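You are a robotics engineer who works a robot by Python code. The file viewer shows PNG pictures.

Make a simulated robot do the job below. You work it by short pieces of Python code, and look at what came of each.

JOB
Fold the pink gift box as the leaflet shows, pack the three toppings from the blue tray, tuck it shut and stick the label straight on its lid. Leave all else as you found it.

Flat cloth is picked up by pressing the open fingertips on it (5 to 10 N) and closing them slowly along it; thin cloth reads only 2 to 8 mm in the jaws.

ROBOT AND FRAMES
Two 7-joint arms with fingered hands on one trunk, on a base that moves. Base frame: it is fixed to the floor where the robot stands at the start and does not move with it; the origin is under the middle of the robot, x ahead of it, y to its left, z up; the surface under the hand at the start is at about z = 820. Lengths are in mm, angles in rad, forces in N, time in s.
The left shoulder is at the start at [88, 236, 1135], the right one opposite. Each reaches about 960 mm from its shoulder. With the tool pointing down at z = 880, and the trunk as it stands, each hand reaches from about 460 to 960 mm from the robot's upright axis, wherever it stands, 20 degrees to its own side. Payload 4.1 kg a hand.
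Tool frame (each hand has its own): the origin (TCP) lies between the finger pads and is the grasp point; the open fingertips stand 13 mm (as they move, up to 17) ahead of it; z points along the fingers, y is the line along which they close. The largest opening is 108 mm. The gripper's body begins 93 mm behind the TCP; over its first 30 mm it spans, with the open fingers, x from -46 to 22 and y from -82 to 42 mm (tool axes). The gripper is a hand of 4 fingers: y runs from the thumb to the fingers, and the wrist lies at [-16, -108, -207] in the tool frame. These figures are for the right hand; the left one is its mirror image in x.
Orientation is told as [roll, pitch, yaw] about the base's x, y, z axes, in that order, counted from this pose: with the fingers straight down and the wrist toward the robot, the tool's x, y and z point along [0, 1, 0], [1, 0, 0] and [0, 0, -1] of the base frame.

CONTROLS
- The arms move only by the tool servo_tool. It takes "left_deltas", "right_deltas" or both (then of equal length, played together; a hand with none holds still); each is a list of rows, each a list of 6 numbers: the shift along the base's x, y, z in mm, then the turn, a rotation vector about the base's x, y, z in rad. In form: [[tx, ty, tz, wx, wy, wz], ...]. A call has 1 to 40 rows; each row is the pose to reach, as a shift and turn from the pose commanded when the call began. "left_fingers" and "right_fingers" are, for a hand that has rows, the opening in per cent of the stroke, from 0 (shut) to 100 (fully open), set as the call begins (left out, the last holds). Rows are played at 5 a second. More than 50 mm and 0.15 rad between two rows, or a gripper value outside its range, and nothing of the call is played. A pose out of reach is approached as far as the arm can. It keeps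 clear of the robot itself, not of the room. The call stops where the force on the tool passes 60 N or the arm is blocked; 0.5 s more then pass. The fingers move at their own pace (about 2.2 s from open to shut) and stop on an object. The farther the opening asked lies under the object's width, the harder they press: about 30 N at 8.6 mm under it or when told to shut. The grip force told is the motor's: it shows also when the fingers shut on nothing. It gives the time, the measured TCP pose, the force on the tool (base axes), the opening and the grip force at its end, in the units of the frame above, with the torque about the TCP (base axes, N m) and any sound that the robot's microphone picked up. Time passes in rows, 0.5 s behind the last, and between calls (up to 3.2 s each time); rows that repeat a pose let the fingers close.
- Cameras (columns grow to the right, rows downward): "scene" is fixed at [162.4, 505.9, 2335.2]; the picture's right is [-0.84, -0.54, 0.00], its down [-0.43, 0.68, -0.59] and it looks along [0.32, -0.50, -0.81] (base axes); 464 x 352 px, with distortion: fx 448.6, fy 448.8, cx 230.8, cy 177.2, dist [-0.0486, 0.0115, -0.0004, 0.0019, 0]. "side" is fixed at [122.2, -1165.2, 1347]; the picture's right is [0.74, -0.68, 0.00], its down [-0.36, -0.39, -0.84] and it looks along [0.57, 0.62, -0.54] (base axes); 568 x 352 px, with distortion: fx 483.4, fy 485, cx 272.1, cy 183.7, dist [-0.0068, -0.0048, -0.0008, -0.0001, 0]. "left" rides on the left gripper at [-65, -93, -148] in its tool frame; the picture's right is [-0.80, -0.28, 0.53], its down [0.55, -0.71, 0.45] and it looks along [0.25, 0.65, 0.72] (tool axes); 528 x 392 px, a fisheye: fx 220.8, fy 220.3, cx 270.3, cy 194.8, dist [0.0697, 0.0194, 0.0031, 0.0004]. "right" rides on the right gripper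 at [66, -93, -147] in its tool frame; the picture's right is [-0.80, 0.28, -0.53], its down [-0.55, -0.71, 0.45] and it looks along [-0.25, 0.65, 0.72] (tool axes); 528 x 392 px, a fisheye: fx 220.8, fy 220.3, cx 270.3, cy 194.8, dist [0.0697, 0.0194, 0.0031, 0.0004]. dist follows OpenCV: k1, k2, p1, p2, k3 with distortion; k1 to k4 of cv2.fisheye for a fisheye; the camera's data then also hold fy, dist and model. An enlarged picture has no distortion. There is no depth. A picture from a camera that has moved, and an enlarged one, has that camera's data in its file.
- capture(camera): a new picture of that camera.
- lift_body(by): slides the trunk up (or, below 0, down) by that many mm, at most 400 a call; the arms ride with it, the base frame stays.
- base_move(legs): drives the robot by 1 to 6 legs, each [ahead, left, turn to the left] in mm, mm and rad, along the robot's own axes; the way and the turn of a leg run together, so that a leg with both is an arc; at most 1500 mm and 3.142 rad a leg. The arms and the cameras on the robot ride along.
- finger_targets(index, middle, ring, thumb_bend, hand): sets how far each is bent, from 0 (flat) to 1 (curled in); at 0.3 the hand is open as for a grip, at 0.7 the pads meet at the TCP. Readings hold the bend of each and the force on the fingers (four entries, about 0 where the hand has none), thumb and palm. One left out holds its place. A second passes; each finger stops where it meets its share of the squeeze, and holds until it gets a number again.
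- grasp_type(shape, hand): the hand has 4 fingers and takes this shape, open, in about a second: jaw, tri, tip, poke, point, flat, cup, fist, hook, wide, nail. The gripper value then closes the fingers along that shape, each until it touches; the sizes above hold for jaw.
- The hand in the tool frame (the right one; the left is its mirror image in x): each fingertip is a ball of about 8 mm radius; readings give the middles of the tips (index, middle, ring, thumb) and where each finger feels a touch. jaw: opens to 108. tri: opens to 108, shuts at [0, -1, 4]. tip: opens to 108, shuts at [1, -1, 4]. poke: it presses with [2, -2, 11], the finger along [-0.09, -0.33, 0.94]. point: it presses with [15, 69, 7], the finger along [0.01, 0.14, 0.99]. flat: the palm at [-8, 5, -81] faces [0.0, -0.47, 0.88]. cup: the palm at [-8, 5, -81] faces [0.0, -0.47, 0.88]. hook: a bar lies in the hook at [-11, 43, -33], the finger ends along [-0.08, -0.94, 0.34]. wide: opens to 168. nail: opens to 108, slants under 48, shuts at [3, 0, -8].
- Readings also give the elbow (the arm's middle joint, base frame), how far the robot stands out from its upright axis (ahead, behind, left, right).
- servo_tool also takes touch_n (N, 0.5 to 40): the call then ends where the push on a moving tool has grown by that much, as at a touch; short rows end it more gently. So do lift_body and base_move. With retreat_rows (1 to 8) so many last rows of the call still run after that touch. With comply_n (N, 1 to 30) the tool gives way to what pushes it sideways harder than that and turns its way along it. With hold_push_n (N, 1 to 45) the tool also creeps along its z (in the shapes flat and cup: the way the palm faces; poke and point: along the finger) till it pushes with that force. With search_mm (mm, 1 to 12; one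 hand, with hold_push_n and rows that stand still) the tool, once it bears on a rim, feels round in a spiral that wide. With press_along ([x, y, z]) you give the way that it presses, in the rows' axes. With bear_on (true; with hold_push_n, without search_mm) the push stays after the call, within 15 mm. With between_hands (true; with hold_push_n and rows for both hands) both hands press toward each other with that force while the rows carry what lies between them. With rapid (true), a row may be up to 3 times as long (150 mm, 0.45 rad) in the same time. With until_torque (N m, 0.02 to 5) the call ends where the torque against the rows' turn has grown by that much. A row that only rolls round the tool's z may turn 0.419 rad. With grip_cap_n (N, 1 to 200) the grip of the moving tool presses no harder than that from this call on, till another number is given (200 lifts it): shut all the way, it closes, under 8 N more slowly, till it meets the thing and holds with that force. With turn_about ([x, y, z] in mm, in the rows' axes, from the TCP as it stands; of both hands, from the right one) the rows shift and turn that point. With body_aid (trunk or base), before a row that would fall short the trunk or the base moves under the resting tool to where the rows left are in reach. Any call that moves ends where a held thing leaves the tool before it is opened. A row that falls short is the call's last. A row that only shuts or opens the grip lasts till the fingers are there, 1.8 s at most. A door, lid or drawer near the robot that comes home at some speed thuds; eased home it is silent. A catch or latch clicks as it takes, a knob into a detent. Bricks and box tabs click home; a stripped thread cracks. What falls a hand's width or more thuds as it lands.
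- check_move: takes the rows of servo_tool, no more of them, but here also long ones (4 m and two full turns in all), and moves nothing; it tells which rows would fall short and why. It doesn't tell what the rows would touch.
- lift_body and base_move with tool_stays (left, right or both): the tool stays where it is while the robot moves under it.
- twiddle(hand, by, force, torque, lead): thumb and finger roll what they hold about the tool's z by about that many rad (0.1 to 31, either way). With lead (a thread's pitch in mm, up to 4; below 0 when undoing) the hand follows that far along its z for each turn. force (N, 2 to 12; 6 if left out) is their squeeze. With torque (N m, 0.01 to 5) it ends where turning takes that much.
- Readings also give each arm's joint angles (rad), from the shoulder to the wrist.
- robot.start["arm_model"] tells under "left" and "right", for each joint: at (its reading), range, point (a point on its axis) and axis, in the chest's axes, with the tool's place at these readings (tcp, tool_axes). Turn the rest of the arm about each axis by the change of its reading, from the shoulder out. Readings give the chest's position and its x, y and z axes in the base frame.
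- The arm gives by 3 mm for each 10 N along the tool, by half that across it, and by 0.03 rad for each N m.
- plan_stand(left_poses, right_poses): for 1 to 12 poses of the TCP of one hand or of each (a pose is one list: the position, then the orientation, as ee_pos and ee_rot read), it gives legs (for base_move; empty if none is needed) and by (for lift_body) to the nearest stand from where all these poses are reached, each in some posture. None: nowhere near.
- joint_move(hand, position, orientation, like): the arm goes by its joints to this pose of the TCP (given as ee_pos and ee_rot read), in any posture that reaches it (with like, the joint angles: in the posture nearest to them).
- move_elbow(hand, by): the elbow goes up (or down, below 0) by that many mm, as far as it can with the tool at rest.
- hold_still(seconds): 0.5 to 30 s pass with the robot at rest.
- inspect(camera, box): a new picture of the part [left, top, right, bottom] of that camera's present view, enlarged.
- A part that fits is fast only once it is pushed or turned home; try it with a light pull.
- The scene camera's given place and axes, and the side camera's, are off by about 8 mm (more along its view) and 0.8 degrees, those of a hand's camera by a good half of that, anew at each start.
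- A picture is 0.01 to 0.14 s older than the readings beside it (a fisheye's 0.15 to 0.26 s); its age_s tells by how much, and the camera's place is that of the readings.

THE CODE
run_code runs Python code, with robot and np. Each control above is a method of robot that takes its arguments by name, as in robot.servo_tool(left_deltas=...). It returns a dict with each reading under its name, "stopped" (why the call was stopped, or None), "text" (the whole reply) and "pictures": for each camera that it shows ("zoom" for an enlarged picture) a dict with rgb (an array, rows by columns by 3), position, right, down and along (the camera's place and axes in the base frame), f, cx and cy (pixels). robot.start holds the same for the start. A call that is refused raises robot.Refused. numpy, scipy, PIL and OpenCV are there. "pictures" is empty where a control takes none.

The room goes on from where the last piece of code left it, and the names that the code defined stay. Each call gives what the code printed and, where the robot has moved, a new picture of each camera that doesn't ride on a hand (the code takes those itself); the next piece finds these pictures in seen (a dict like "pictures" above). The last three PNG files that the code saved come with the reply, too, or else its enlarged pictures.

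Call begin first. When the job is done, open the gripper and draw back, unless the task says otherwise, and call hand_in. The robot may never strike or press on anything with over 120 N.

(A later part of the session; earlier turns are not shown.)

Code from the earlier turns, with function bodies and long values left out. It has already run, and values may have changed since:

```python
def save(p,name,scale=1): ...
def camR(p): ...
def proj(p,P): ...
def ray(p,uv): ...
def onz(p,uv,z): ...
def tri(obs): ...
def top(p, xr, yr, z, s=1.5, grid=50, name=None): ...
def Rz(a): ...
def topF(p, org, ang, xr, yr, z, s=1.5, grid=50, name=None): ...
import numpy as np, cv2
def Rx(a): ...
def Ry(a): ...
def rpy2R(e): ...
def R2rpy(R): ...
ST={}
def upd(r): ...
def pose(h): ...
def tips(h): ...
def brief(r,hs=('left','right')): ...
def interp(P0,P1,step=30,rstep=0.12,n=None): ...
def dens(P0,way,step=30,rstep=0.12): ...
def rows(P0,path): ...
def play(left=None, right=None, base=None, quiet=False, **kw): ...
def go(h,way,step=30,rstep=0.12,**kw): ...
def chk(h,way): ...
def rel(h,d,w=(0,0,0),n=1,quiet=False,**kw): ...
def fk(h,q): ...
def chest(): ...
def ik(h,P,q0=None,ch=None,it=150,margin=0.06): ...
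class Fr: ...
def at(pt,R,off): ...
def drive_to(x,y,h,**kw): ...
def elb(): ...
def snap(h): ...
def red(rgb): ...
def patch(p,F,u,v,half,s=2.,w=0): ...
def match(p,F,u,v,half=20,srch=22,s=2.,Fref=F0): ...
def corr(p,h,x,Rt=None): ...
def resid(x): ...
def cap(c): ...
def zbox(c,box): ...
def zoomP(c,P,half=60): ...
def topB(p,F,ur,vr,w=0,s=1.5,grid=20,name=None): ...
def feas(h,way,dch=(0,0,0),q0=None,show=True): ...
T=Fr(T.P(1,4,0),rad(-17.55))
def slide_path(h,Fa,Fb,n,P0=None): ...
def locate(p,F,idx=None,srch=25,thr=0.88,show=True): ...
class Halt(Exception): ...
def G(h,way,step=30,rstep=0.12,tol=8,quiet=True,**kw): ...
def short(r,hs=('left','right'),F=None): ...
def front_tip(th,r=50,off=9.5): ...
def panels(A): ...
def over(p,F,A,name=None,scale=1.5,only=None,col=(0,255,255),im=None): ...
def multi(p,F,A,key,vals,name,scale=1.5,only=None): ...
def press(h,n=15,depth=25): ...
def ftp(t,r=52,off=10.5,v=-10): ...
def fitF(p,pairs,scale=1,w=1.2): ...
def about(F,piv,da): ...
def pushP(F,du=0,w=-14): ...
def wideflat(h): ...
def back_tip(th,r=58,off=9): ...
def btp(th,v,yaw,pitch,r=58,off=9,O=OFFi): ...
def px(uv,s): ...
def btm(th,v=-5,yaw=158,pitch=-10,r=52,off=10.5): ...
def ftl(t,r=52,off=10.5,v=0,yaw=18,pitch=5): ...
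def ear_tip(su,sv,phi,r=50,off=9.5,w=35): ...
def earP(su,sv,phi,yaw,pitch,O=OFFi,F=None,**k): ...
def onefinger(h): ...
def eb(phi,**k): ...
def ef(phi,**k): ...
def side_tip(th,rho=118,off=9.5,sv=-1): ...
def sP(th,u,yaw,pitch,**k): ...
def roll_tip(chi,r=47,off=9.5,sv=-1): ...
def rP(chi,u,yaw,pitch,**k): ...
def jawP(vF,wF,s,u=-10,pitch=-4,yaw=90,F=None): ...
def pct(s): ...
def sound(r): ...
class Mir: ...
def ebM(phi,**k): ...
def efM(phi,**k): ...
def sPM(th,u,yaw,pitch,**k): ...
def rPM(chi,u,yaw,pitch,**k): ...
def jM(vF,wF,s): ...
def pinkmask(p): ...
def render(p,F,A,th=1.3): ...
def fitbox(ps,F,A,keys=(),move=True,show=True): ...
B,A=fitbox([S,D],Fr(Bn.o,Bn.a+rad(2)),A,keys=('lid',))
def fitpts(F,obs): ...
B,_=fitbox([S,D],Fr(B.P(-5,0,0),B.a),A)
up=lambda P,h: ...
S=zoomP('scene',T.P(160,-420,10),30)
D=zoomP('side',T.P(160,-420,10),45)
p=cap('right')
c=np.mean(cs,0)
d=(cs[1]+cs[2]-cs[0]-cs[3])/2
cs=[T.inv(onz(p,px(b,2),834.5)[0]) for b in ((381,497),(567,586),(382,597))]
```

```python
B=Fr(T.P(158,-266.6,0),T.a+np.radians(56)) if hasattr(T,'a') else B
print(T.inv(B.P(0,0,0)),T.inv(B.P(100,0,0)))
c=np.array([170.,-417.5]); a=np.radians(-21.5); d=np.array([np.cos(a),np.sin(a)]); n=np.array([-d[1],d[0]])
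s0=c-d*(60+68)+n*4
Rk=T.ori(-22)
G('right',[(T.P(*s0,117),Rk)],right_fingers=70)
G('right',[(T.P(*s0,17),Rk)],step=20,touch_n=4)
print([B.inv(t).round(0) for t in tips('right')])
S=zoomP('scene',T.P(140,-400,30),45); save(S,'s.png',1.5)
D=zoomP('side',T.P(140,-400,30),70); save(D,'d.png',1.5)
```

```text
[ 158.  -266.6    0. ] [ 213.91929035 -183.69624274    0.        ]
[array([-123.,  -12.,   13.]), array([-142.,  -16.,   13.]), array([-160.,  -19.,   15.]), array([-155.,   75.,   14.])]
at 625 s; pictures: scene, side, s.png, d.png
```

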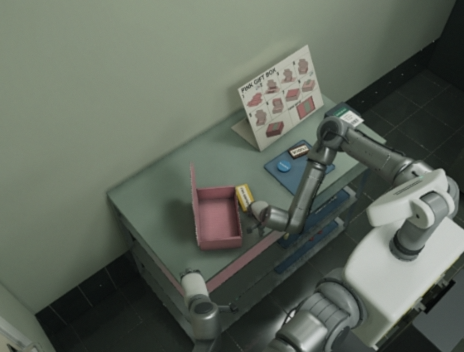

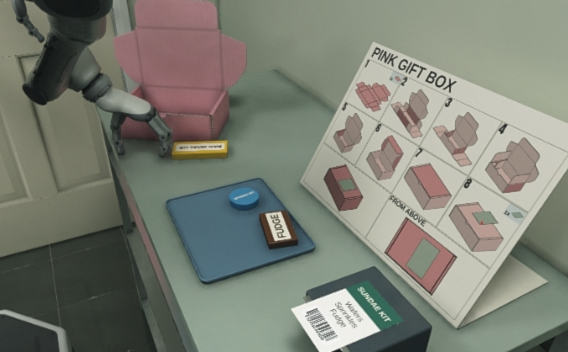

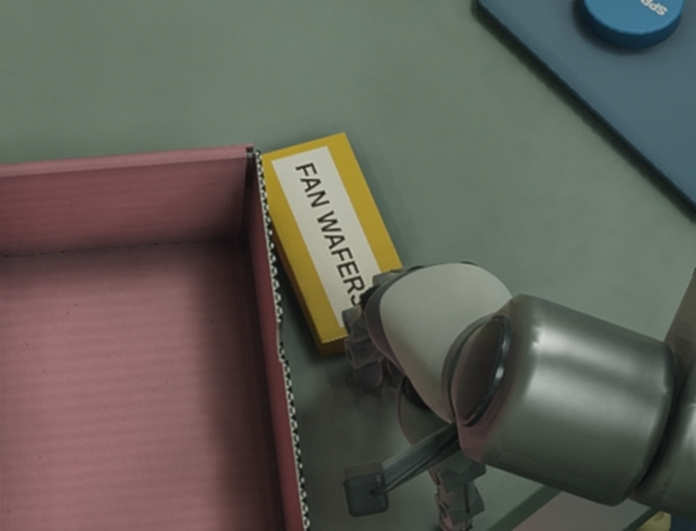

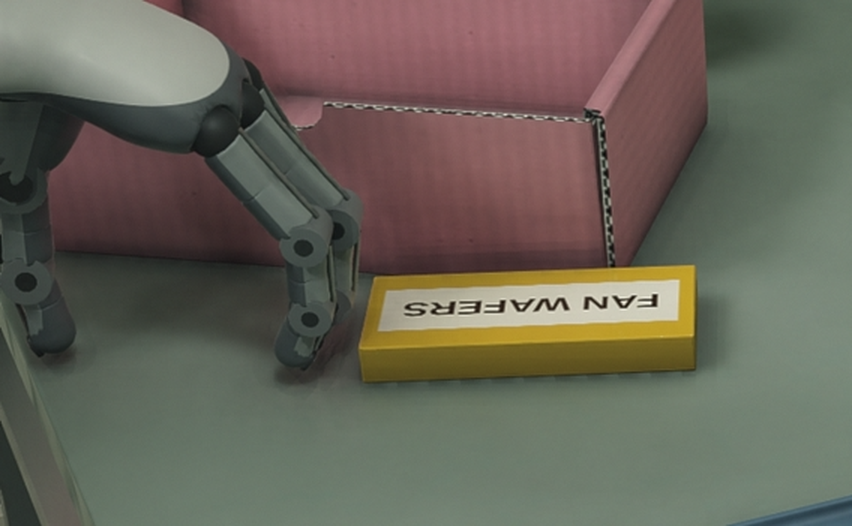

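```python
a=np.radians(-25); d2=np.array([np.cos(a),np.sin(a)])
s1=s0+d2*100
G('right',[(T.P(*s1,16),Rk)],step=8,touch_n=6,quiet=False)
G('right',[(T.P(*(s1-d2*12),20),Rk),(T.P(*(s1-d2*12),110),Rk)],step=25)
S=zoomP('scene',T.P(240,-450,10),35); save(S,'s.png',1.5)
D=zoomP('side',T.P(240,-450,10),50); save(D,'d.png',1.5)
```

```text
t=629.7 stop=None
 l p=[540.7, 107.6, 1008.2] rpy=[-0.1, -15.0, -37.3] F=[0.3, -1.3, 0.3] M=[-0.02, 0.01, 0.0] w=38.3 ff=[0.0, 0.0, 0.0, 0.1, 0.1, 0.0]
 r p=[618.1, -347.8, 835.4] rpy=[-0.1, 0.0, -39.7] F=[-1.2, 0.2, 0.3] M=[0.01, -0.01, 0.01] w=73.4 ff=[0.1, 0.0, 0.0, 0.1, 0.1, 0.0]
  right joints allow a turn about the tool's z of: [1.92, -2.967]
  stops so far: 1
at 631 s; pictures: scene, side, s.png, d.png
```

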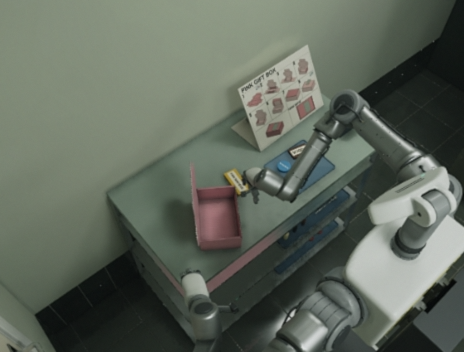

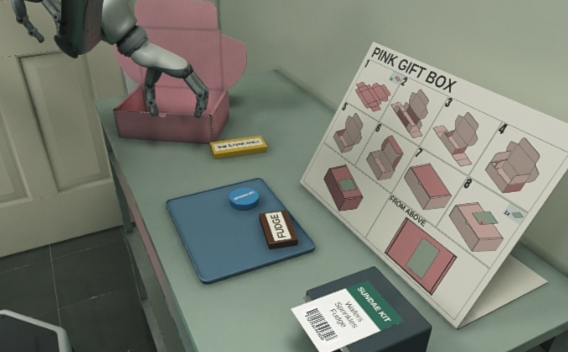

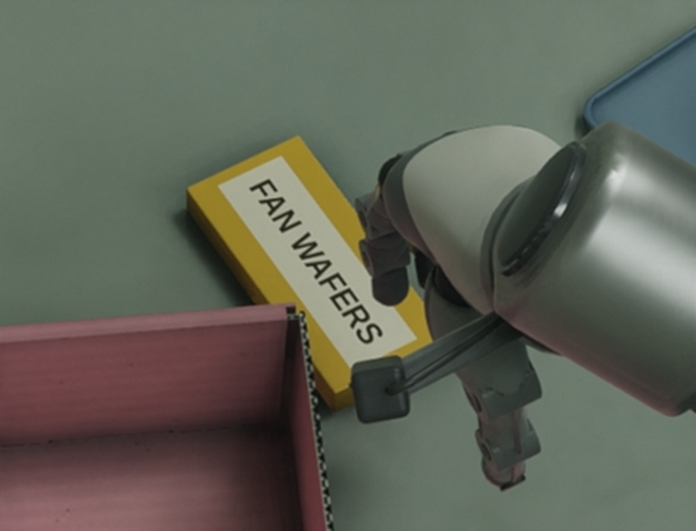

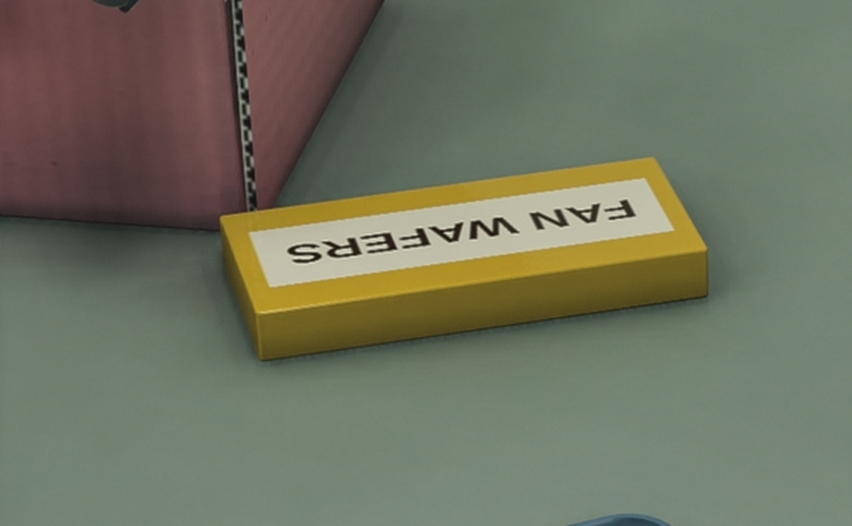

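```python
cs=[T.inv(onz(D,px(b,1.5),834.)[0]) for b in ((219,215),(654,157),(708,249),(257,313))]
print(np.round(cs,1)); c=np.mean(cs,0); d=(cs[1]+cs[2]-cs[0]-cs[3])/2; ang=np.degrees(np.arctan2(d[1],d[0])); print(c,np.linalg.norm(d),ang)
for a_,b_ in (((186,187),(654,157)),((299,135),(708,249))):
    X,res=tri([(S,px(a_,1.5)),(D,px(b_,1.5))]); print(T.inv(X).round(1),np.round(res,1))
print([B.inv(T.P(*q)).round(0) for q in cs], B.inv(T.P(*c)))
Wf=Fr(T.P(c[0]-1,c[1]-1,0),T.a+np.radians(ang+90))
feas('right',[(Wf.P(0,7,110),Wf.ori(0)),(Wf.P(0,7,14),Wf.ori(0))])
print([B.inv(Wf.P(u,v,0)).round(0) for u,v in ((62,32),(62,-30),(0,32))])
```

```text
[[ 198.1 -404.1   14. ]
 [ 316.  -423.9   14. ]
 [ 307.  -477.9   14. ]
 [ 189.1 -458.8   14. ]]
[ 252.5325966  -441.18688274   14.        ] 119.55072565292187 -9.384339135104277
[ 315.7 -423.8   13.7] [0.4 0.4]
[ 306.4 -477.7   13.5] [0.7 0.7]
[array([ -92., -110.,   14.]), array([ -42., -219.,   14.]), array([ -92., -242.,   14.]), array([-142., -133.,   14.])] [ -91.8771283  -175.99882028   14.        ]
  r [245.0, -441.0, 110.0] err 0 elbow [-29.0, -642.0, 499.0] wrist [243.0, -550.0, 317.0] q [1.5, 0.5, -2.41, 0.9, 0.35, 0.73, 1.26]
  r [245.0, -441.0, 14.0] err 0 elbow [-50.0, -607.0, 386.0] wrist [243.0, -550.0, 221.0] q [1.26, 0.32, -2.48, 0.49, 0.43, 0.86, 1.23]
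[array([ -50., -121.,    0.]), array([ -24., -177.,    0.]), array([-107., -147.,    0.])]
at 631 s; pictures: none, as the robot has not moved
```

```python
tl=np.array([[9,33,4.2],[-9.6,33,4.2],[-27.3,33,0.5],[-3,-33,2.5]])
for ro in (-5,5):
    R=Wf.ori(0,-2,ro); print(ro,(tl@R.T)[:,2].round(1))
ro=min((-5,5),key=lambda r:np.ptp((tl@Wf.ori(0,-2,r).T)[:,2])); Rg=Wf.ori(0,-2,ro)
G('right',[(Wf.P(0,2,110),Rg)],right_fingers=64)
G('right',[(Wf.P(0,2,30),Rg)],step=20,touch_n=4)
r=rel('right',(0,0,-22),n=8,touch_n=3)
print([Wf.inv(t).round(1) for t in tips('right')])
D=zoomP('side',Wf.P(0,0,20),50); save(D,'d.png',1.5)
```

```text
-5 [-3.8 -2.2  3.  -3.4]
5 [-2.2 -3.9 -1.7 -3.9]
t=638.3 stop=None
 l p=[540.8, 107.4, 1008.2] rpy=[-0.1, -15.0, -37.3] F=[0.3, 0.0, -0.1] M=[0.02, -0.02, 0.01] w=38.3 ff=[0.0, 0.0, 0.0, 0.1, 0.1, 0.0]
 r p=[711.9, -411.5, 864.4] rpy=[5.3, -1.8, 63.1] F=[0.0, 0.8, 0.3] M=[0.01, -0.03, 0.01] w=68.3 ff=[0.1, 0.0, 0.1, 0.1, 0.0, 0.0]
  right hand out of reach, approached as far as the arm can: row 5 (row 5: joint 3 at its end (1 is at the shoulder); short by 17.0 mm and 0.0 rad)
  right joints allow a turn about the tool's z of: [0.0, 0.0]
  stops so far: 1
Traceback (most recent call last):
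  File "code104", line 7, in <module>
    G('right',[(Wf.P(0,2,30),Rg)],step=20,touch_n=4)
    ~^^^^^^^^^^^^^^^^^^^^^^^^^^^^^^^^^^^^^^^^^^^^^^^
  File "code27", line 7, in G
    brief(r); raise Halt('off by %.1f'%e)
              ^^^^^^^^^^^^^^^^^^^^^^^^^^^
Halt: off by 14.4
at 638 s; pictures: scene, side
```

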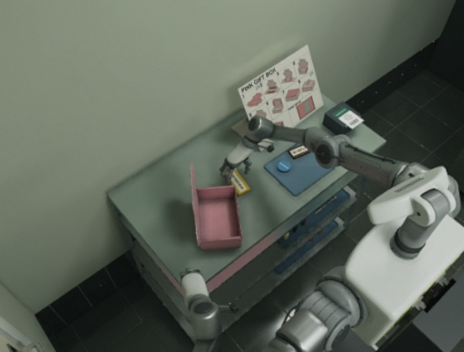

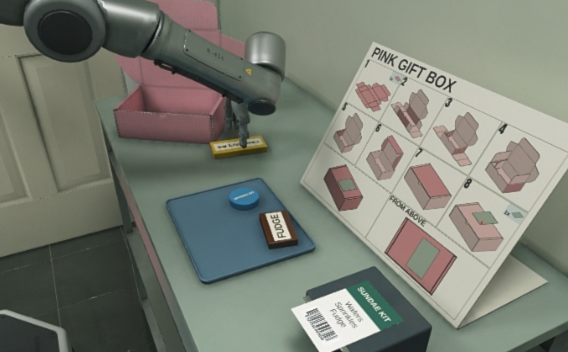

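```python
print(ST['right_joint angles'], ST['left_joint angles'])
G('right',[(Wf.P(0,2,80),Rg)],step=20)
print(ST['right_joint angles'])
for dz in (0,-80,-140):
    print(dz); feas('right',[(Wf.P(0,2,80),Rg),(Wf.P(0,2,10),Rg),(B.P(8,-28,110),B.ori(0,-2,5)),(B.P(8,-28,16),B.ori(0,-2,5))],dch=(0,0,dz))
    feas('left',[pose('left')],dch=(0,0,dz))
print(robot.start['arm_model']['right'])
```

```text
[1.227, 0.286, -2.527, 0.269, 0.443, 1.094, 1.351] [-0.213, 1.648, -0.642, 2.381, -0.353, -0.473, 1.646]
[1.337, 0.442, -2.239, 0.59, 0.138, 0.941, 1.396]
0
  r [250.0, -442.0, 80.0] err 0 elbow [-40.0, -625.0, 415.0] wrist [264.0, -561.0, 281.0] q [1.31, 0.41, -2.26, 0.5, 0.16, 0.99, 1.4]
  r [250.0, -442.0, 10.0] err 19 elbow [-66.0, -595.0, 343.0] wrist [249.0, -560.0, 218.0] q [1.17, 0.26, -2.51, 0.22, 0.42, 1.07, 1.34]
  r [186.0, -276.0, 110.0] err 1 elbow [-30.0, -627.0, 463.0] wrist [150.0, -390.0, 311.0] q [1.4, 0.46, -1.85, 1.07, -0.88, 0.35, 2.63]
  r [186.0, -276.0, 16.0] err 0 elbow [-52.0, -604.0, 374.0] wrist [150.0, -390.0, 217.0] q [1.19, 0.34, -1.76, 0.83, -0.85, 0.36, 2.4]
  l [-70.0, 1.0, 188.0] err 0 elbow [-426.0, 282.0, 511.0] wrist [-213.0, 70.0, 360.0] q [-0.18, 1.64, -0.67, 2.38, -0.33, -0.48, 1.63]
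-80
  r [250.0, -442.0, 80.0] err 0 elbow [-31.0, -657.0, 416.0] wrist [265.0, -561.0, 281.0] q [1.48, 0.55, -2.23, 0.78, 0.09, 0.92, 1.47]
  r [250.0, -442.0, 10.0] err 0 elbow [-38.0, -632.0, 348.0] wrist [264.0, -561.0, 211.0] q [1.34, 0.43, -2.25, 0.55, 0.14, 0.97, 1.41]
  r [186.0, -276.0, 110.0] err 1 elbow [-26.0, -605.0, 505.0] wrist [150.0, -390.0, 311.0] q [1.73, 0.49, -2.25, 1.38, 0.12, 0.14, 1.99]
  r [186.0, -276.0, 16.0] err 0 elbow [-23.0, -602.0, 418.0] wrist [150.0, -390.0, 217.0] q [1.52, 0.41, -2.19, 1.22, 0.09, 0.11, 1.9]
  l [-70.0, 1.0, 188.0] err 1 elbow [-393.0, 249.0, 578.0] wrist [-213.0, 70.0, 360.0] q [-0.27, 2.05, -0.51, 2.4, -0.65, -0.39, 2.28]
-140
  r [250.0, -442.0, 80.0] err 0 elbow [-33.0, -667.0, 403.0] wrist [265.0, -561.0, 281.0] q [1.59, 0.61, -2.23, 0.88, 0.07, 0.93, 1.53]
  r [250.0, -442.0, 10.0] err 0 elbow [-31.0, -654.0, 347.0] wrist [265.0, -561.0, 211.0] q [1.46, 0.54, -2.23, 0.75, 0.1, 0.92, 1.46]
  r [186.0, -276.0, 110.0] err 0 elbow [-37.0, -605.0, 495.0] wrist [150.0, -390.0, 311.0] q [1.86, 0.53, -2.28, 1.43, 0.12, 0.2, 2.07]
  r [186.0, -276.0, 16.0] err 0 elbow [-23.0, -605.0, 413.0] wrist [150.0, -390.0, 217.0] q [1.66, 0.46, -2.22, 1.33, 0.08, 0.13, 1.98]
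  l [-70.0, 1.0, 188.0] err 1 elbow [-411.0, 211.0, 589.0] wrist [-213.0, 70.0, 360.0] q [0.08, 2.24, -0.72, 2.41, -0.86, -0.25, 2.67]
{'at': [0.43511, 1.17199, 0.07261, 2.22931, 1.11352, -1.70466, 0.68591], 'range': [[-1.15192, 2.96706], [-0.40143, 2.56563], [-2.56563, 2.56563], [0.03491, 2.51327], [-2.86234, 2.86234], [-2.00713, 2.00713], [-3.00197, 3.00197]], 'point': [[66.1, -164.4, 0.7], [75.2, -237.4, 2.8], [106.5, -341.3, -35.0], [207.2, -580.6, -108.5], [286.9, -534.9, -47.5], [438.4, -444.3, 105.7], [471.8, -444.3, 61.9]], 'axis': [[-0.001, -0.955, 0.2966], [-0.9054, -0.125, -0.4057], [0.2723, -0.9042, -0.3291], [-0.3906, -0.4165, 0.821], [0.5288, 0.6284, 0.5704], [0.5037, -0.7733, 0.385], [0.6064, -0.001, -0.7952]], 'slides': [False, False, False, False, False, False, False], 'tcp': [547.8, -428.3, -100.7], 'tool_axes': [[0.0, 1.0, -0.0012], [1.0, 0.0, 0.0057], [0.0057, -0.0012, -1.0]]}
at 639 s; pictures: scene, side
```

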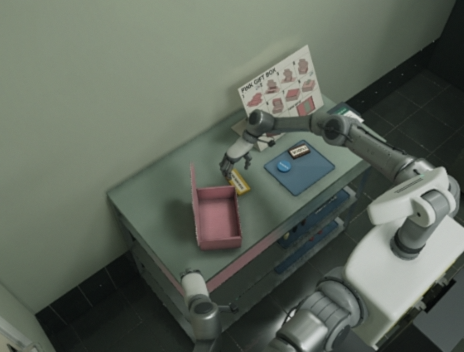

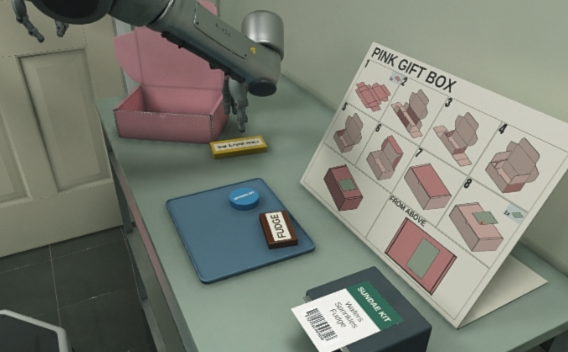

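```python
r=robot.lift_body(by=-90,tool_stays='right'); upd(r); print(r['stopped'],T.inv(pose('left')[0]),Wf.inv(pose('right')[0]))
G('right',[(Wf.P(0,2,30),Rg)],step=20,touch_n=4)
r=rel('right',(0,0,-22),n=8,touch_n=3)
print([Wf.inv(t).round(1) for t in tips('right')])
D=zoomP('side',Wf.P(0,0,20),50); save(D,'d.png',1.5)
S=zoomP('scene',Wf.P(0,0,20),35); save(S,'s.png',1.5)
p=cap('right'); save(p,'r.png',2)
```

```text
None [-71.13639889   1.28403655  98.4       ] [-0.2002726   5.08797875 81.        ]
t=645.7 stop=stopped in row 8 (right hand): the force on the tool changed by as much as was asked; the commanded pose now lies on the row's line, as far along as the tool got
 l p=[539.7, 108.5, 918.4] rpy=[-0.1, -15.0, -37.3] F=[-0.2, 0.1, 0.1] M=[0.01, 0.0, 0.0] w=38.3 ff=[0.0, 0.0, 0.0, 0.1, 0.0, 0.0]
 r p=[711.4, -410.8, 834.9] rpy=[4.9, -2.0, 63.1] F=[-0.3, -0.1, 0.0] M=[-0.03, 0.01, 0.01] w=68.3 ff=[0.1, 0.0, 0.0, 0.0, 0.6, 0.1]
  right_touch: [None, None, None, [-0.9, -47.2, 12.2]]
  right joints allow a turn about the tool's z of: [2.967, -0.175]
  stops so far: 1
  stopped in row 8 (right hand): the force on the tool changed by as much as was asked; the commanded pose now lies on the row's line, as far along as the tool got
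[array([42.1, 11.5, 12.8]), array([42.7, -7. , 11.2]), array([ 43.4, -23.9,  13.6]), array([-41.5,  -1.6,  10.3])]
at 646 s; pictures: scene, side, d.png, s.png, r.png
```

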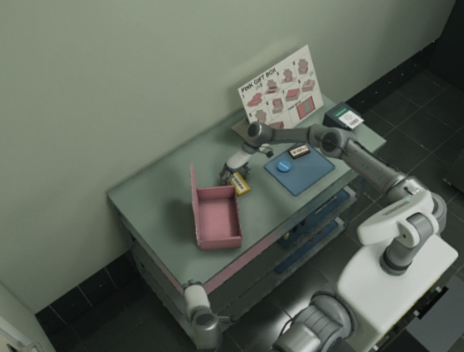

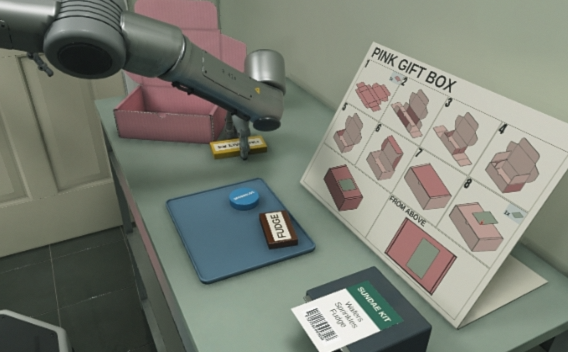

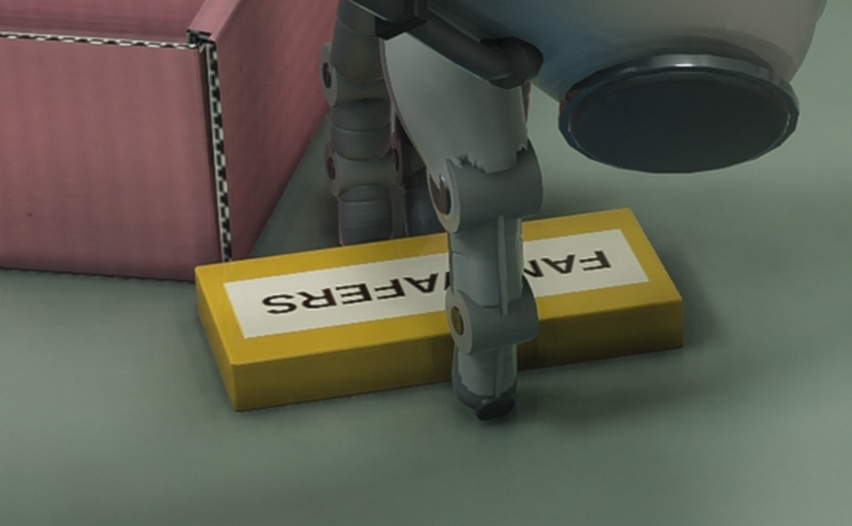

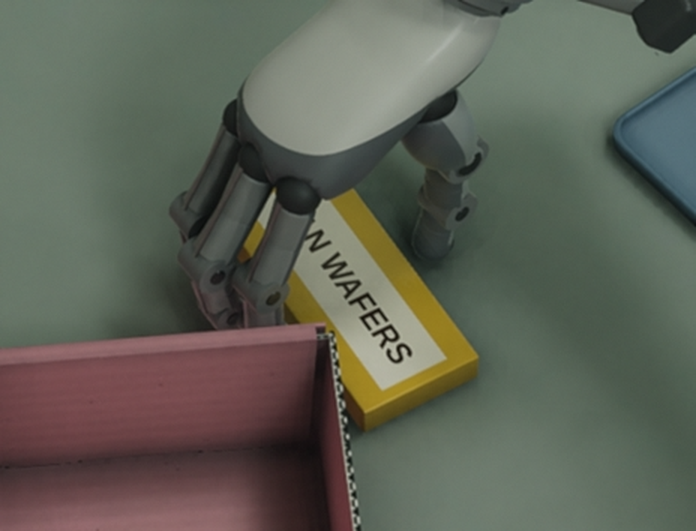

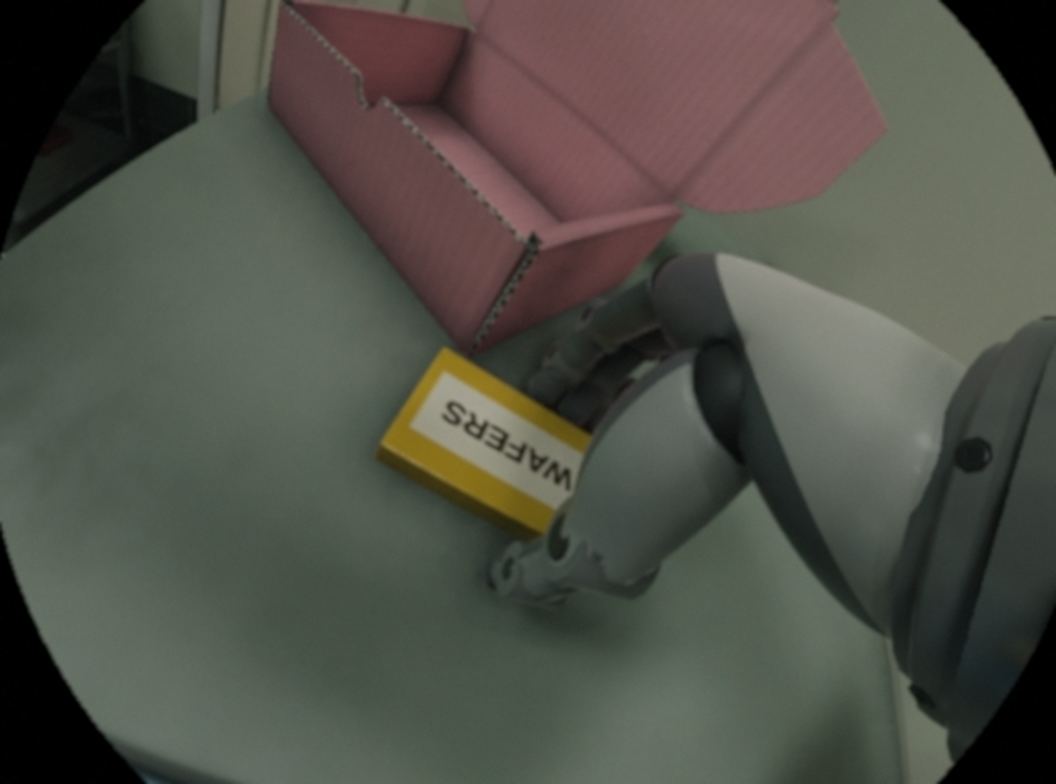

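```python
Rg=Wf.ori(0,0.7,5)
G('right',[(Wf.P(0,2,15),Rg)])
r=rel('right',(0,0,0),n=5,hold_push_n=4)
print([Wf.inv(t).round(1) for t in tips('right')])
r=rel('right',(0,0,0),n=8,hold_push_n=4,right_fingers=30,grip_cap_n=10)
print([Wf.inv(t).round(1) for t in tips('right')])
r=rel('right',(0,0,14),n=3)
print([Wf.inv(t).round(1) for t in tips('right')])
Pz=Wf.P(0,0,20)
D0=zoomP('side',Pz,48)
r=robot.hold_still(seconds=5); upd(r); brief(r)
D1=zoomP('side',Pz,48)
from PIL import Image
Image.fromarray(np.vstack([D0['rgb'],D1['rgb']])).resize((852,1056)).save('d.png')
print([Wf.inv(t).round(1) for t in tips('right')])
```

```text
t=647.8 stop=None
 l p=[539.5, 108.7, 918.4] rpy=[0.0, -15.0, -37.3] F=[0.2, -0.3, 0.5] M=[0.03, -0.01, -0.01] w=38.3 ff=[0.0, 0.0, 0.1, 0.1, 0.0, 0.0]
 r p=[714.1, -411.7, 834.2] rpy=[5.0, 0.3, 62.8] F=[-0.7, 0.4, 4.8] M=[0.17, -0.14, -0.04] w=68.0 ff=[0.1, 5.0, 0.1, 0.1, 0.0, 0.1]
  left_mean force: [-0.07, 0.25, 0.17]
  right_mean force: [0.02, -0.28, 3.67]
  right_touch: [None, [-14.2, 41.3, 13.1], None, None]
  right joints allow a turn about the tool's z of: [1.047, 0.0]
  stops so far: 1
[array([42.4,  8.4, 10.4]), array([ 41. , -10.2,   9.6]), array([ 43.6, -27. ,  11.1]), array([-41.2,  -4.2,  11.3])]
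t=650.5 stop=None
 l p=[539.5, 108.7, 918.4] rpy=[0.0, -15.0, -37.3] F=[-1.1, -0.4, 0.2] M=[-0.01, 0.01, 0.01] w=38.3 ff=[0.0, 0.0, 0.0, 0.0, 0.0, 0.1]
 r p=[713.8, -413.2, 835.0] rpy=[5.0, 0.6, 62.8] F=[0.2, -1.0, 3.3] M=[-0.01, -0.07, 0.0] w=49.8 ff=[5.0, 5.5, 1.4, 0.0, 9.5, 0.0]
  left_mean force: [-0.23, 0.22, 0.08]
  right_mean force: [-0.45, -0.82, 3.94]
  right_touch: [[8.8, 26.6, 4.3], [-11.2, 28.2, 7.1], [-27.5, 27.0, 1.5], [-3.3, -27.9, 2.8]]
  right joints allow a turn about the tool's z of: [1.047, 0.0]
  stops so far: 1
[array([31.3,  8. , 11.6]), array([31.3, -8.7,  9.3]), array([ 31.8, -27.6,  12.2]), array([-35.6,  -3.9,  12. ])]
t=651.6 stop=None
 l p=[539.8, 108.6, 918.3] rpy=[-0.1, -15.0, -37.3] F=[-0.3, 0.3, -0.8] M=[0.02, 0.01, 0.03] w=38.3 ff=[0.0, 0.0, 0.0, 0.0, 0.1, 0.0]
 r p=[712.1, -411.7, 845.8] rpy=[5.1, 0.6, 62.8] F=[0.4, -0.6, 0.8] M=[0.02, 0.02, -0.05] w=49.7 ff=[5.2, 2.5, 1.4, 0.0, 8.9, 0.0]
  right_touch: [[8.7, 26.8, 4.2], [-9.0, 26.9, 3.8], [-27.0, 27.5, 1.2], [-3.0, -27.7, 3.1]]
  right joints allow a turn about the tool's z of: [1.047, 0.0]
  stops so far: 1
[array([31.8, 10.2, 22.4]), array([32.4, -7. , 20.6]), array([ 32.4, -25.4,  23. ]), array([-35. ,  -1.7,  22.9])]
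t=656.6 stop=None
 l p=[539.8, 108.5, 918.3] rpy=[-0.1, -15.0, -37.3] F=[-0.1, 0.1, -0.7] M=[0.0, -0.03, 0.0] w=38.3 ff=[0.1, 0.0, 0.1, 0.0, 0.0, 0.0]
 r p=[712.1, -411.8, 845.7] rpy=[5.2, 0.7, 62.8] F=[0.6, 0.3, -0.8] M=[-0.04, 0.01, 0.03] w=49.7 ff=[5.2, 2.6, 1.4, 0.1, 9.0, 0.2]
  left_mean force: [0.0, -0.01, 0.0]
  right_mean force: [-0.1, -0.07, -0.33]
  right_touch: [[9.4, 26.8, 4.4], [-9.4, 26.8, 3.9], [-27.0, 26.9, 1.0], [-2.7, -28.1, 2.9]]
  stops so far: 1
[array([31.7, 10.2, 22.3]), array([32.3, -7. , 20.4]), array([ 32.3, -25.3,  22.2]), array([-35.1,  -1.7,  22.8])]
at 657 s; pictures: scene, side, d.png
```

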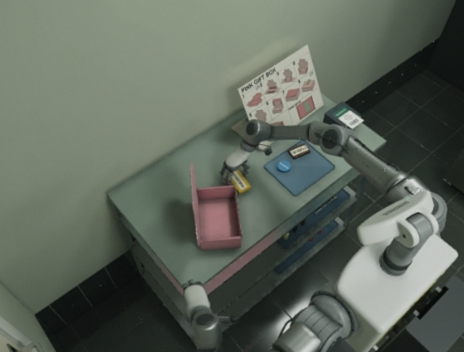

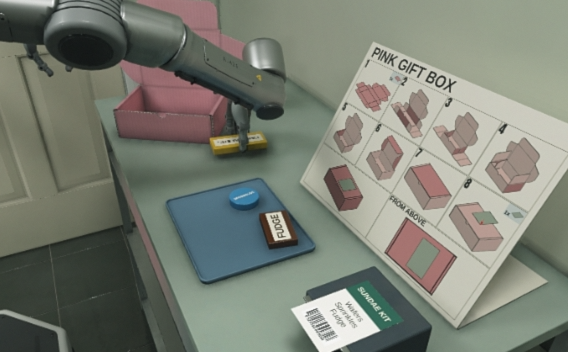

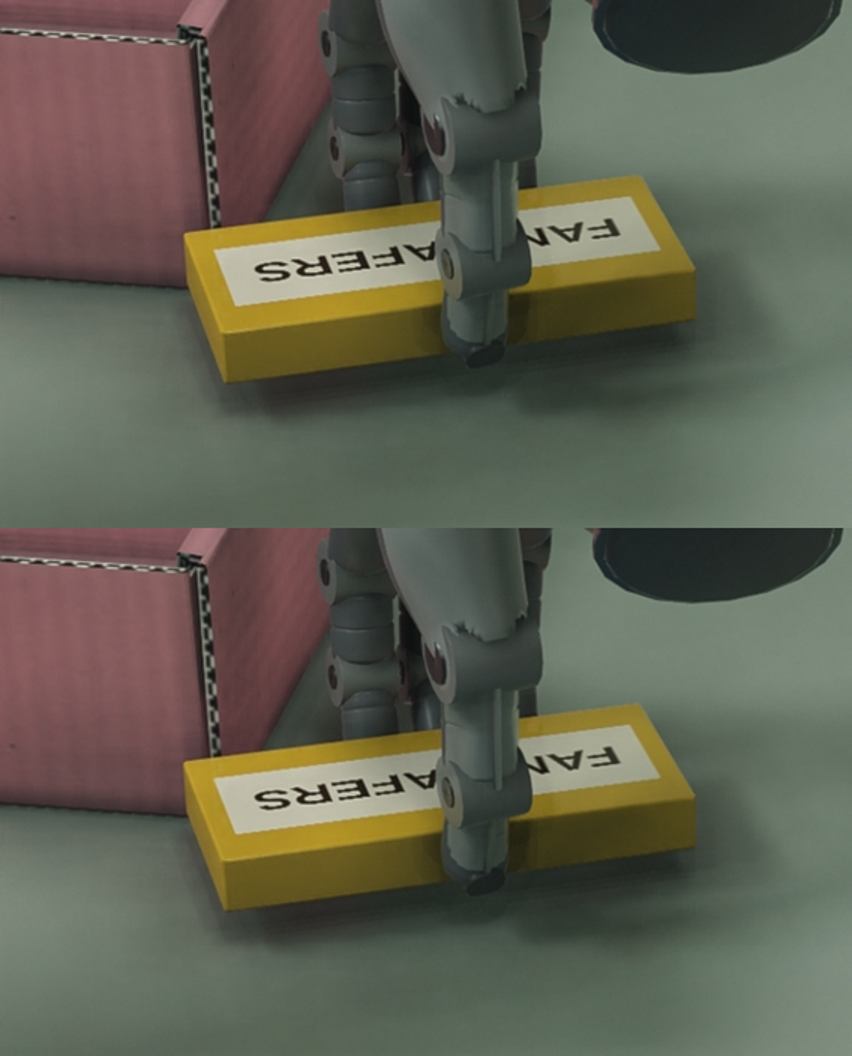

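```python
def seat():
    p,R=pose('right'); return zoomP('side',p,48), cap('right')
p0=cap('right')
p,R=pose('right')
G('right',[(Wf.P(-6,-3,40),Rg)],step=6)
p1=cap('right')
G('right',[(Wf.P(-6,-3,96),Rg)],step=8,quiet=False)
p2=cap('right')
cr=lambda q:q['rgb'][160:300,170:330]
Image.fromarray(np.hstack([cr(p0),cr(p1),cr(p2)])).resize((1440,420),Image.BICUBIC).save('r.png')
D=zoomP('side',pose('right')[0],60); save(D,'d.png',1.5)
```

```text
t=659.6 stop=None
 l p=[539.7, 108.5, 918.3] rpy=[-0.1, -15.0, -37.3] F=[0.0, -0.7, 0.2] M=[0.02, -0.02, -0.02] w=38.3 ff=[0.0, 0.0, 0.0, 0.0, 0.1, 0.0]
 r p=[713.1, -420.3, 914.6] rpy=[4.9, 0.5, 63.2] F=[0.6, 0.0, -0.3] M=[0.02, -0.03, -0.02] w=49.5 ff=[5.0, 2.9, 1.2, 0.0, 8.9, 0.0]
  right_touch: [[9.0, 26.4, 4.0], [-10.5, 26.8, 4.0], [-26.8, 27.1, 0.4], [-3.2, -28.5, 3.2]]
  right joints allow a turn about the tool's z of: [0.873, -0.175]
  stops so far: 1
at 660 s; pictures: scene, side, r.png, d.png
```

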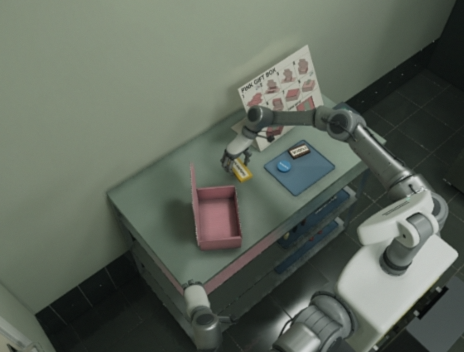

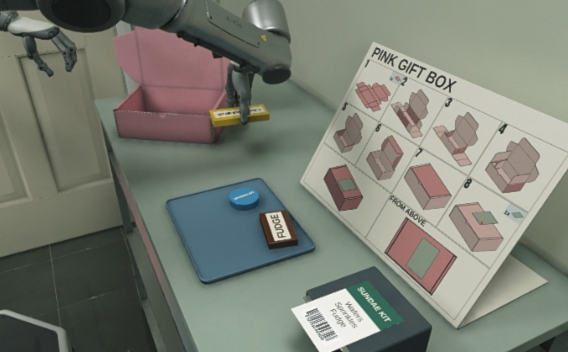

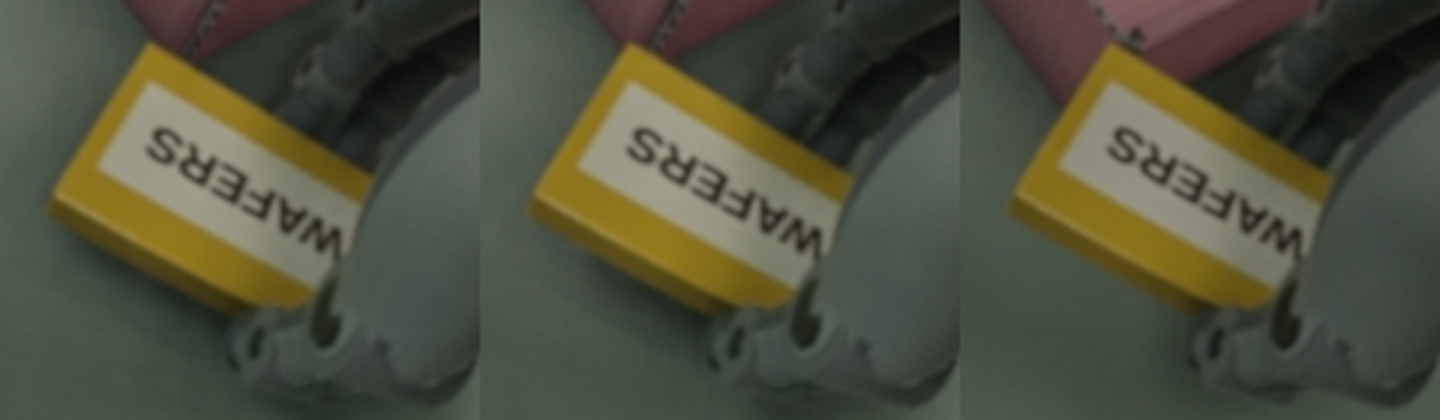

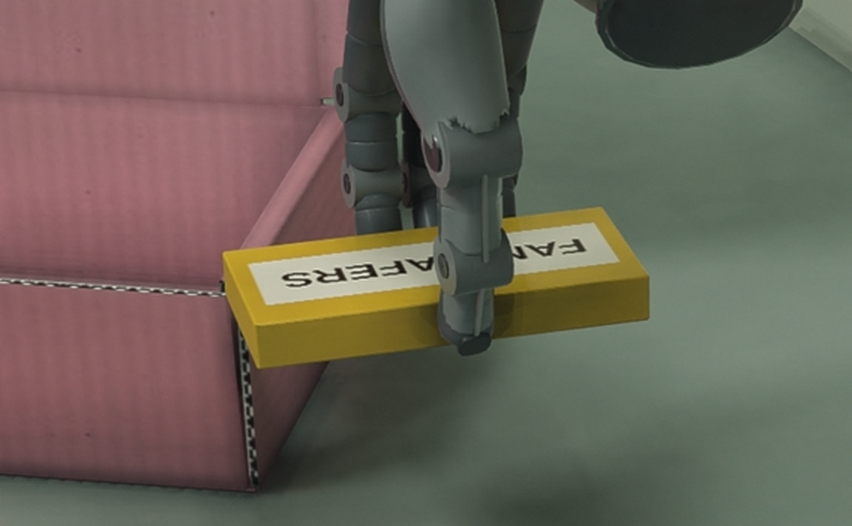

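```python
Rb=B.ori(0,0.7,5)
G('right',[(B.P(4,-32,97),Rb)],step=9,rstep=0.03,quiet=False)
S=zoomP('scene',B.P(0,-20,60),50); save(S,'s0.png',1.5)
G('right',[(B.P(5,-32,32),Rb)],step=8,touch_n=2.5,quiet=False)
r=rel('right',(0,0,-20),n=8,touch_n=2.5)
print(B.inv(pose('right')[0]))
S=zoomP('scene',B.P(0,-20,40),50); save(S,'s.png',1.5)
p=cap('right'); save(p,'r.png',2)
```

```text
t=664.3 stop=None
 l p=[539.7, 108.7, 918.4] rpy=[-0.1, -15.0, -37.3] F=[-0.1, 0.4, 0.8] M=[-0.02, -0.01, -0.01] w=38.3 ff=[0.0, 0.0, 0.1, 0.1, 0.1, 0.0]
 r p=[701.3, -237.1, 918.9] rpy=[4.9, 0.7, 38.7] F=[0.3, -0.6, -0.9] M=[-0.02, 0.01, 0.0] w=49.4 ff=[4.8, 2.9, 1.2, 0.1, 8.9, 0.0]
  right_touch: [[8.2, 27.4, 4.2], [-9.9, 27.3, 3.9], [-26.8, 27.3, 1.0], [-2.8, -28.1, 3.2]]
  right joints allow a turn about the tool's z of: [0.524, -1.047]
  stops so far: 1
t=667.5 stop=None
 l p=[539.8, 108.6, 918.4] rpy=[-0.1, -15.0, -37.3] F=[-0.3, -0.6, 0.4] M=[0.01, 0.04, 0.02] w=38.3 ff=[0.1, 0.0, 0.0, 0.1, 0.0, 0.1]
 r p=[699.3, -238.2, 851.5] rpy=[5.0, 0.7, 38.7] F=[0.5, -0.3, -0.4] M=[0.04, 0.02, -0.01] w=49.5 ff=[5.1, 2.8, 1.2, 0.0, 9.0, 0.0]
  right_touch: [[9.6, 27.1, 4.1], [-9.8, 27.2, 3.9], [-27.5, 27.7, 0.4], [-3.3, -27.7, 2.8]]
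  right joints allow a turn about the tool's z of: [2.269, -0.873]
  stops so far: 1
t=669.7 stop=stopped in row 8 (right hand): the force on the tool changed by as much as was asked; the commanded pose now lies on the row's line, as far along as the tool got
 l p=[539.9, 108.5, 918.3] rpy=[-0.1, -15.0, -37.3] F=[-0.1, -0.4, -0.1] M=[0.04, 0.01, 0.02] w=38.3 ff=[0.0, 0.0, 0.0, 0.0, 0.0, 0.1]
 r p=[701.8, -237.2, 837.2] rpy=[4.9, 0.6, 38.4] F=[0.9, 0.5, -0.6] M=[0.02, 0.01, 0.0] w=50.2 ff=[5.2, 2.8, 0.8, 0.1, 8.8, 0.0]
  right_touch: [[9.2, 27.4, 3.7], [-9.8, 27.4, 3.3], [-27.4, 26.6, 0.3], [-2.9, -28.6, 3.5]]
  right joints allow a turn about the tool's z of: [2.269, -0.873]
  stops so far: 1
  stopped in row 8 (right hand): the force on the tool changed by as much as was asked; the commanded pose now lies on the row's line, as far along as the tool got
[  6.12269618 -31.53773293  17.2       ]
at 670 s; pictures: scene, side, s0.png, s.png, r.png
```

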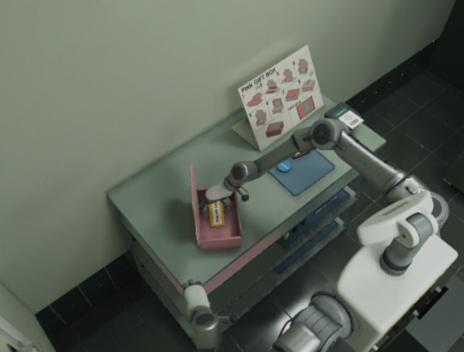

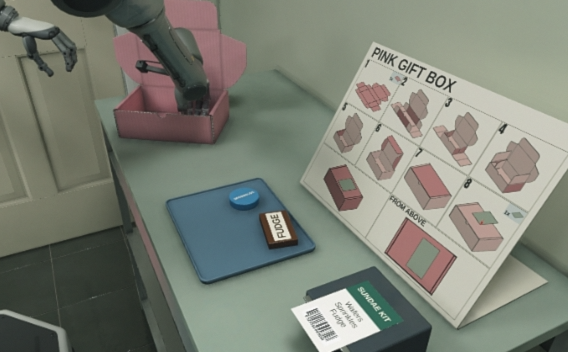

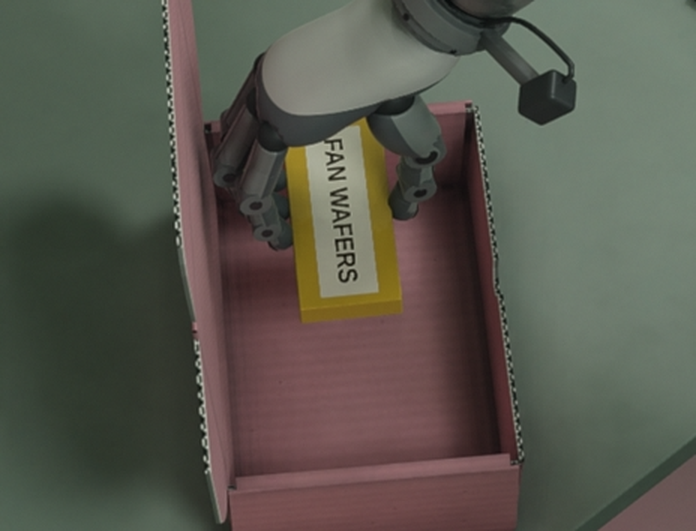

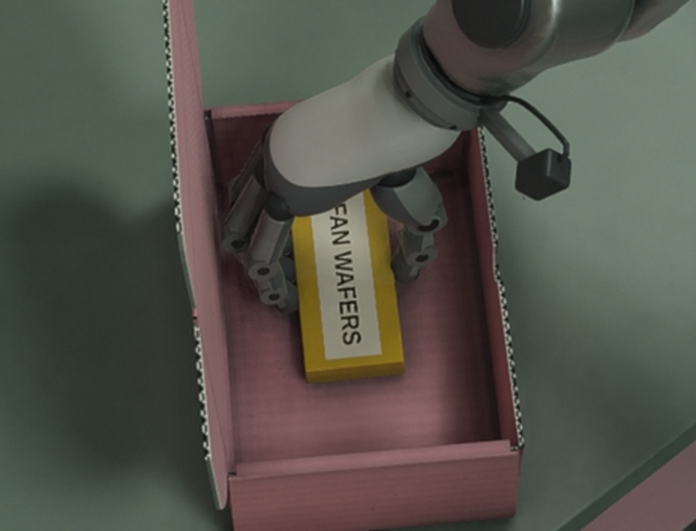

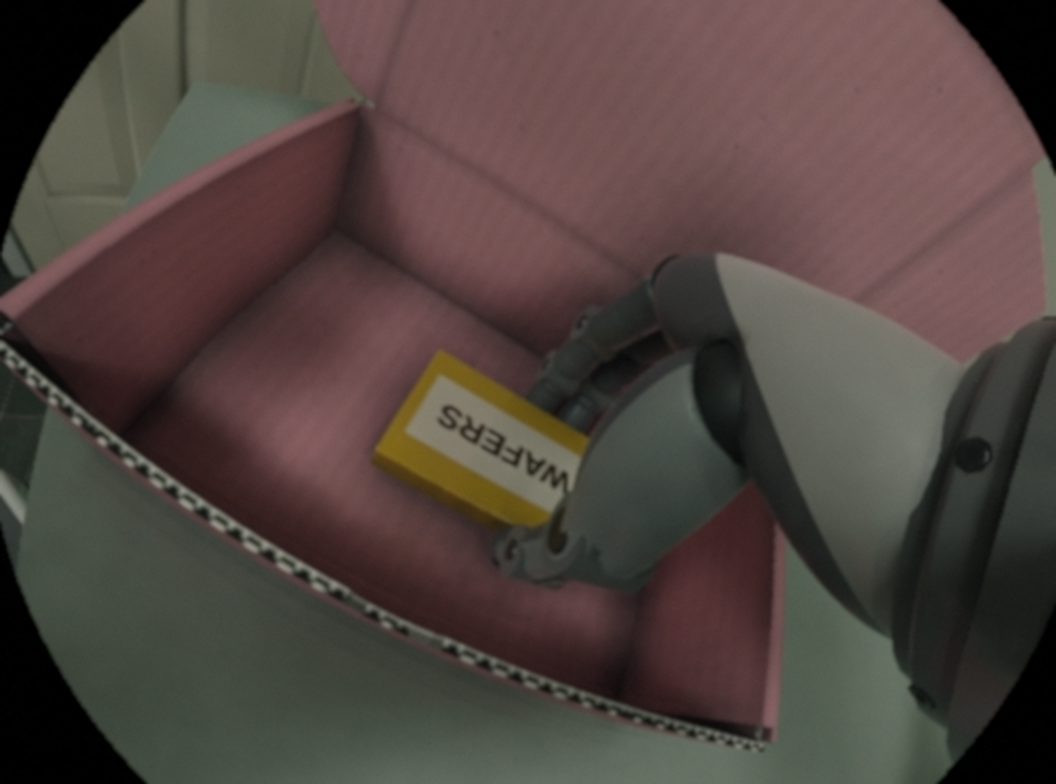

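```python
Rb2=B.ori(0,-8,5)
G('right',[(B.P(8,-32,24),Rb),(B.P(19,-32,27),Rb2)],step=4,rstep=0.03,touch_n=2.5,quiet=False)
r=rel('right',(0,0,-10),n=5,touch_n=2)
print(B.inv(pose('right')[0]))
r=rel('right',(0,0,0),n=4,right_fingers=54)
p,R=pose('right')
G('right',[(p+B.R@np.array([-2,0,25]),Rb2),(B.P(0,-32,60),Rb2),(B.P(-10,-32,120),B.ori(0))],step=12)
S=zoomP('scene',B.P(0,-20,40),50); save(S,'s.png',1.5)
p=cap('right'); save(p,'r.png',2)
```

```text
t=671.8 stop=None
 l p=[539.7, 108.6, 918.4] rpy=[-0.1, -15.0, -37.3] F=[-1.0, -0.3, 0.8] M=[0.0, 0.04, -0.01] w=38.3 ff=[0.0, 0.0, 0.1, 0.0, 0.1, 0.1]
 r p=[710.8, -232.2, 845.1] rpy=[4.8, -7.6, 38.4] F=[-0.6, -0.6, 0.7] M=[0.03, -0.02, 0.01] w=50.1 ff=[5.1, 2.7, 0.8, 0.0, 8.7, 0.0]
  right_touch: [[9.4, 26.4, 3.5], [-9.9, 27.6, 3.9], [-27.1, 27.4, 1.2], [-2.9, -28.3, 2.7]]
  right joints allow a turn about the tool's z of: [2.618, -1.047]
  stops so far: 1
t=673.4 stop=stopped in row 5 (right hand): the force on the tool changed by as much as was asked; the commanded pose now lies on the row's line, as far along as the tool got
 l p=[539.7, 108.6, 918.4] rpy=[-0.1, -15.0, -37.3] F=[0.5, -1.1, -0.5] M=[0.02, 0.04, 0.04] w=38.3 ff=[0.0, 0.2, 0.0, 0.0, 0.1, 0.0]
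 r p=[710.1, -232.0, 840.2] rpy=[4.8, -7.5, 38.4] F=[0.2, 0.2, 1.2] M=[-0.05, -0.01, 0.03] w=49.9 ff=[5.2, 2.9, 0.9, 0.0, 9.6, 0.0]
  right_touch: [[9.6, 26.8, 4.1], [-10.4, 27.6, 3.1], [-26.6, 27.2, 1.2], [-3.0, -29.1, 2.8]]
  right joints allow a turn about the tool's z of: [2.618, -0.873]
  stops so far: 1
  stopped in row 5 (right hand): the force on the tool changed by as much as was asked; the commanded pose now lies on the row's line, as far along as the tool got
[ 15.85637387 -32.62654818  20.2       ]
t=675.2 stop=None
 l p=[539.7, 108.7, 918.4] rpy=[-0.1, -15.0, -37.3] F=[1.0, -0.7, 0.1] M=[0.0, 0.0, 0.01] w=38.3 ff=[0.0, 0.1, 0.0, 0.0, 0.1, 0.0]
 r p=[710.2, -232.2, 840.4] rpy=[4.7, -7.7, 38.4] F=[-0.7, -0.6, 0.9] M=[-0.01, 0.0, -0.03] w=58.5 ff=[0.1, 1.4, 0.1, 0.0, 1.5, 0.1]
  left_mean force: [-0.13, -0.07, 0.01]
  right_mean force: [-0.2, 0.06, 1.06]
  right_touch: [None, [-9.7, 69.2, -37.2], None, [-0.7, -42.3, 12.0]]
  right joints allow a turn about the tool's z of: [2.618, -0.873]
  stops so far: 1
at 678 s; pictures: scene, side, s.png, r.png
```

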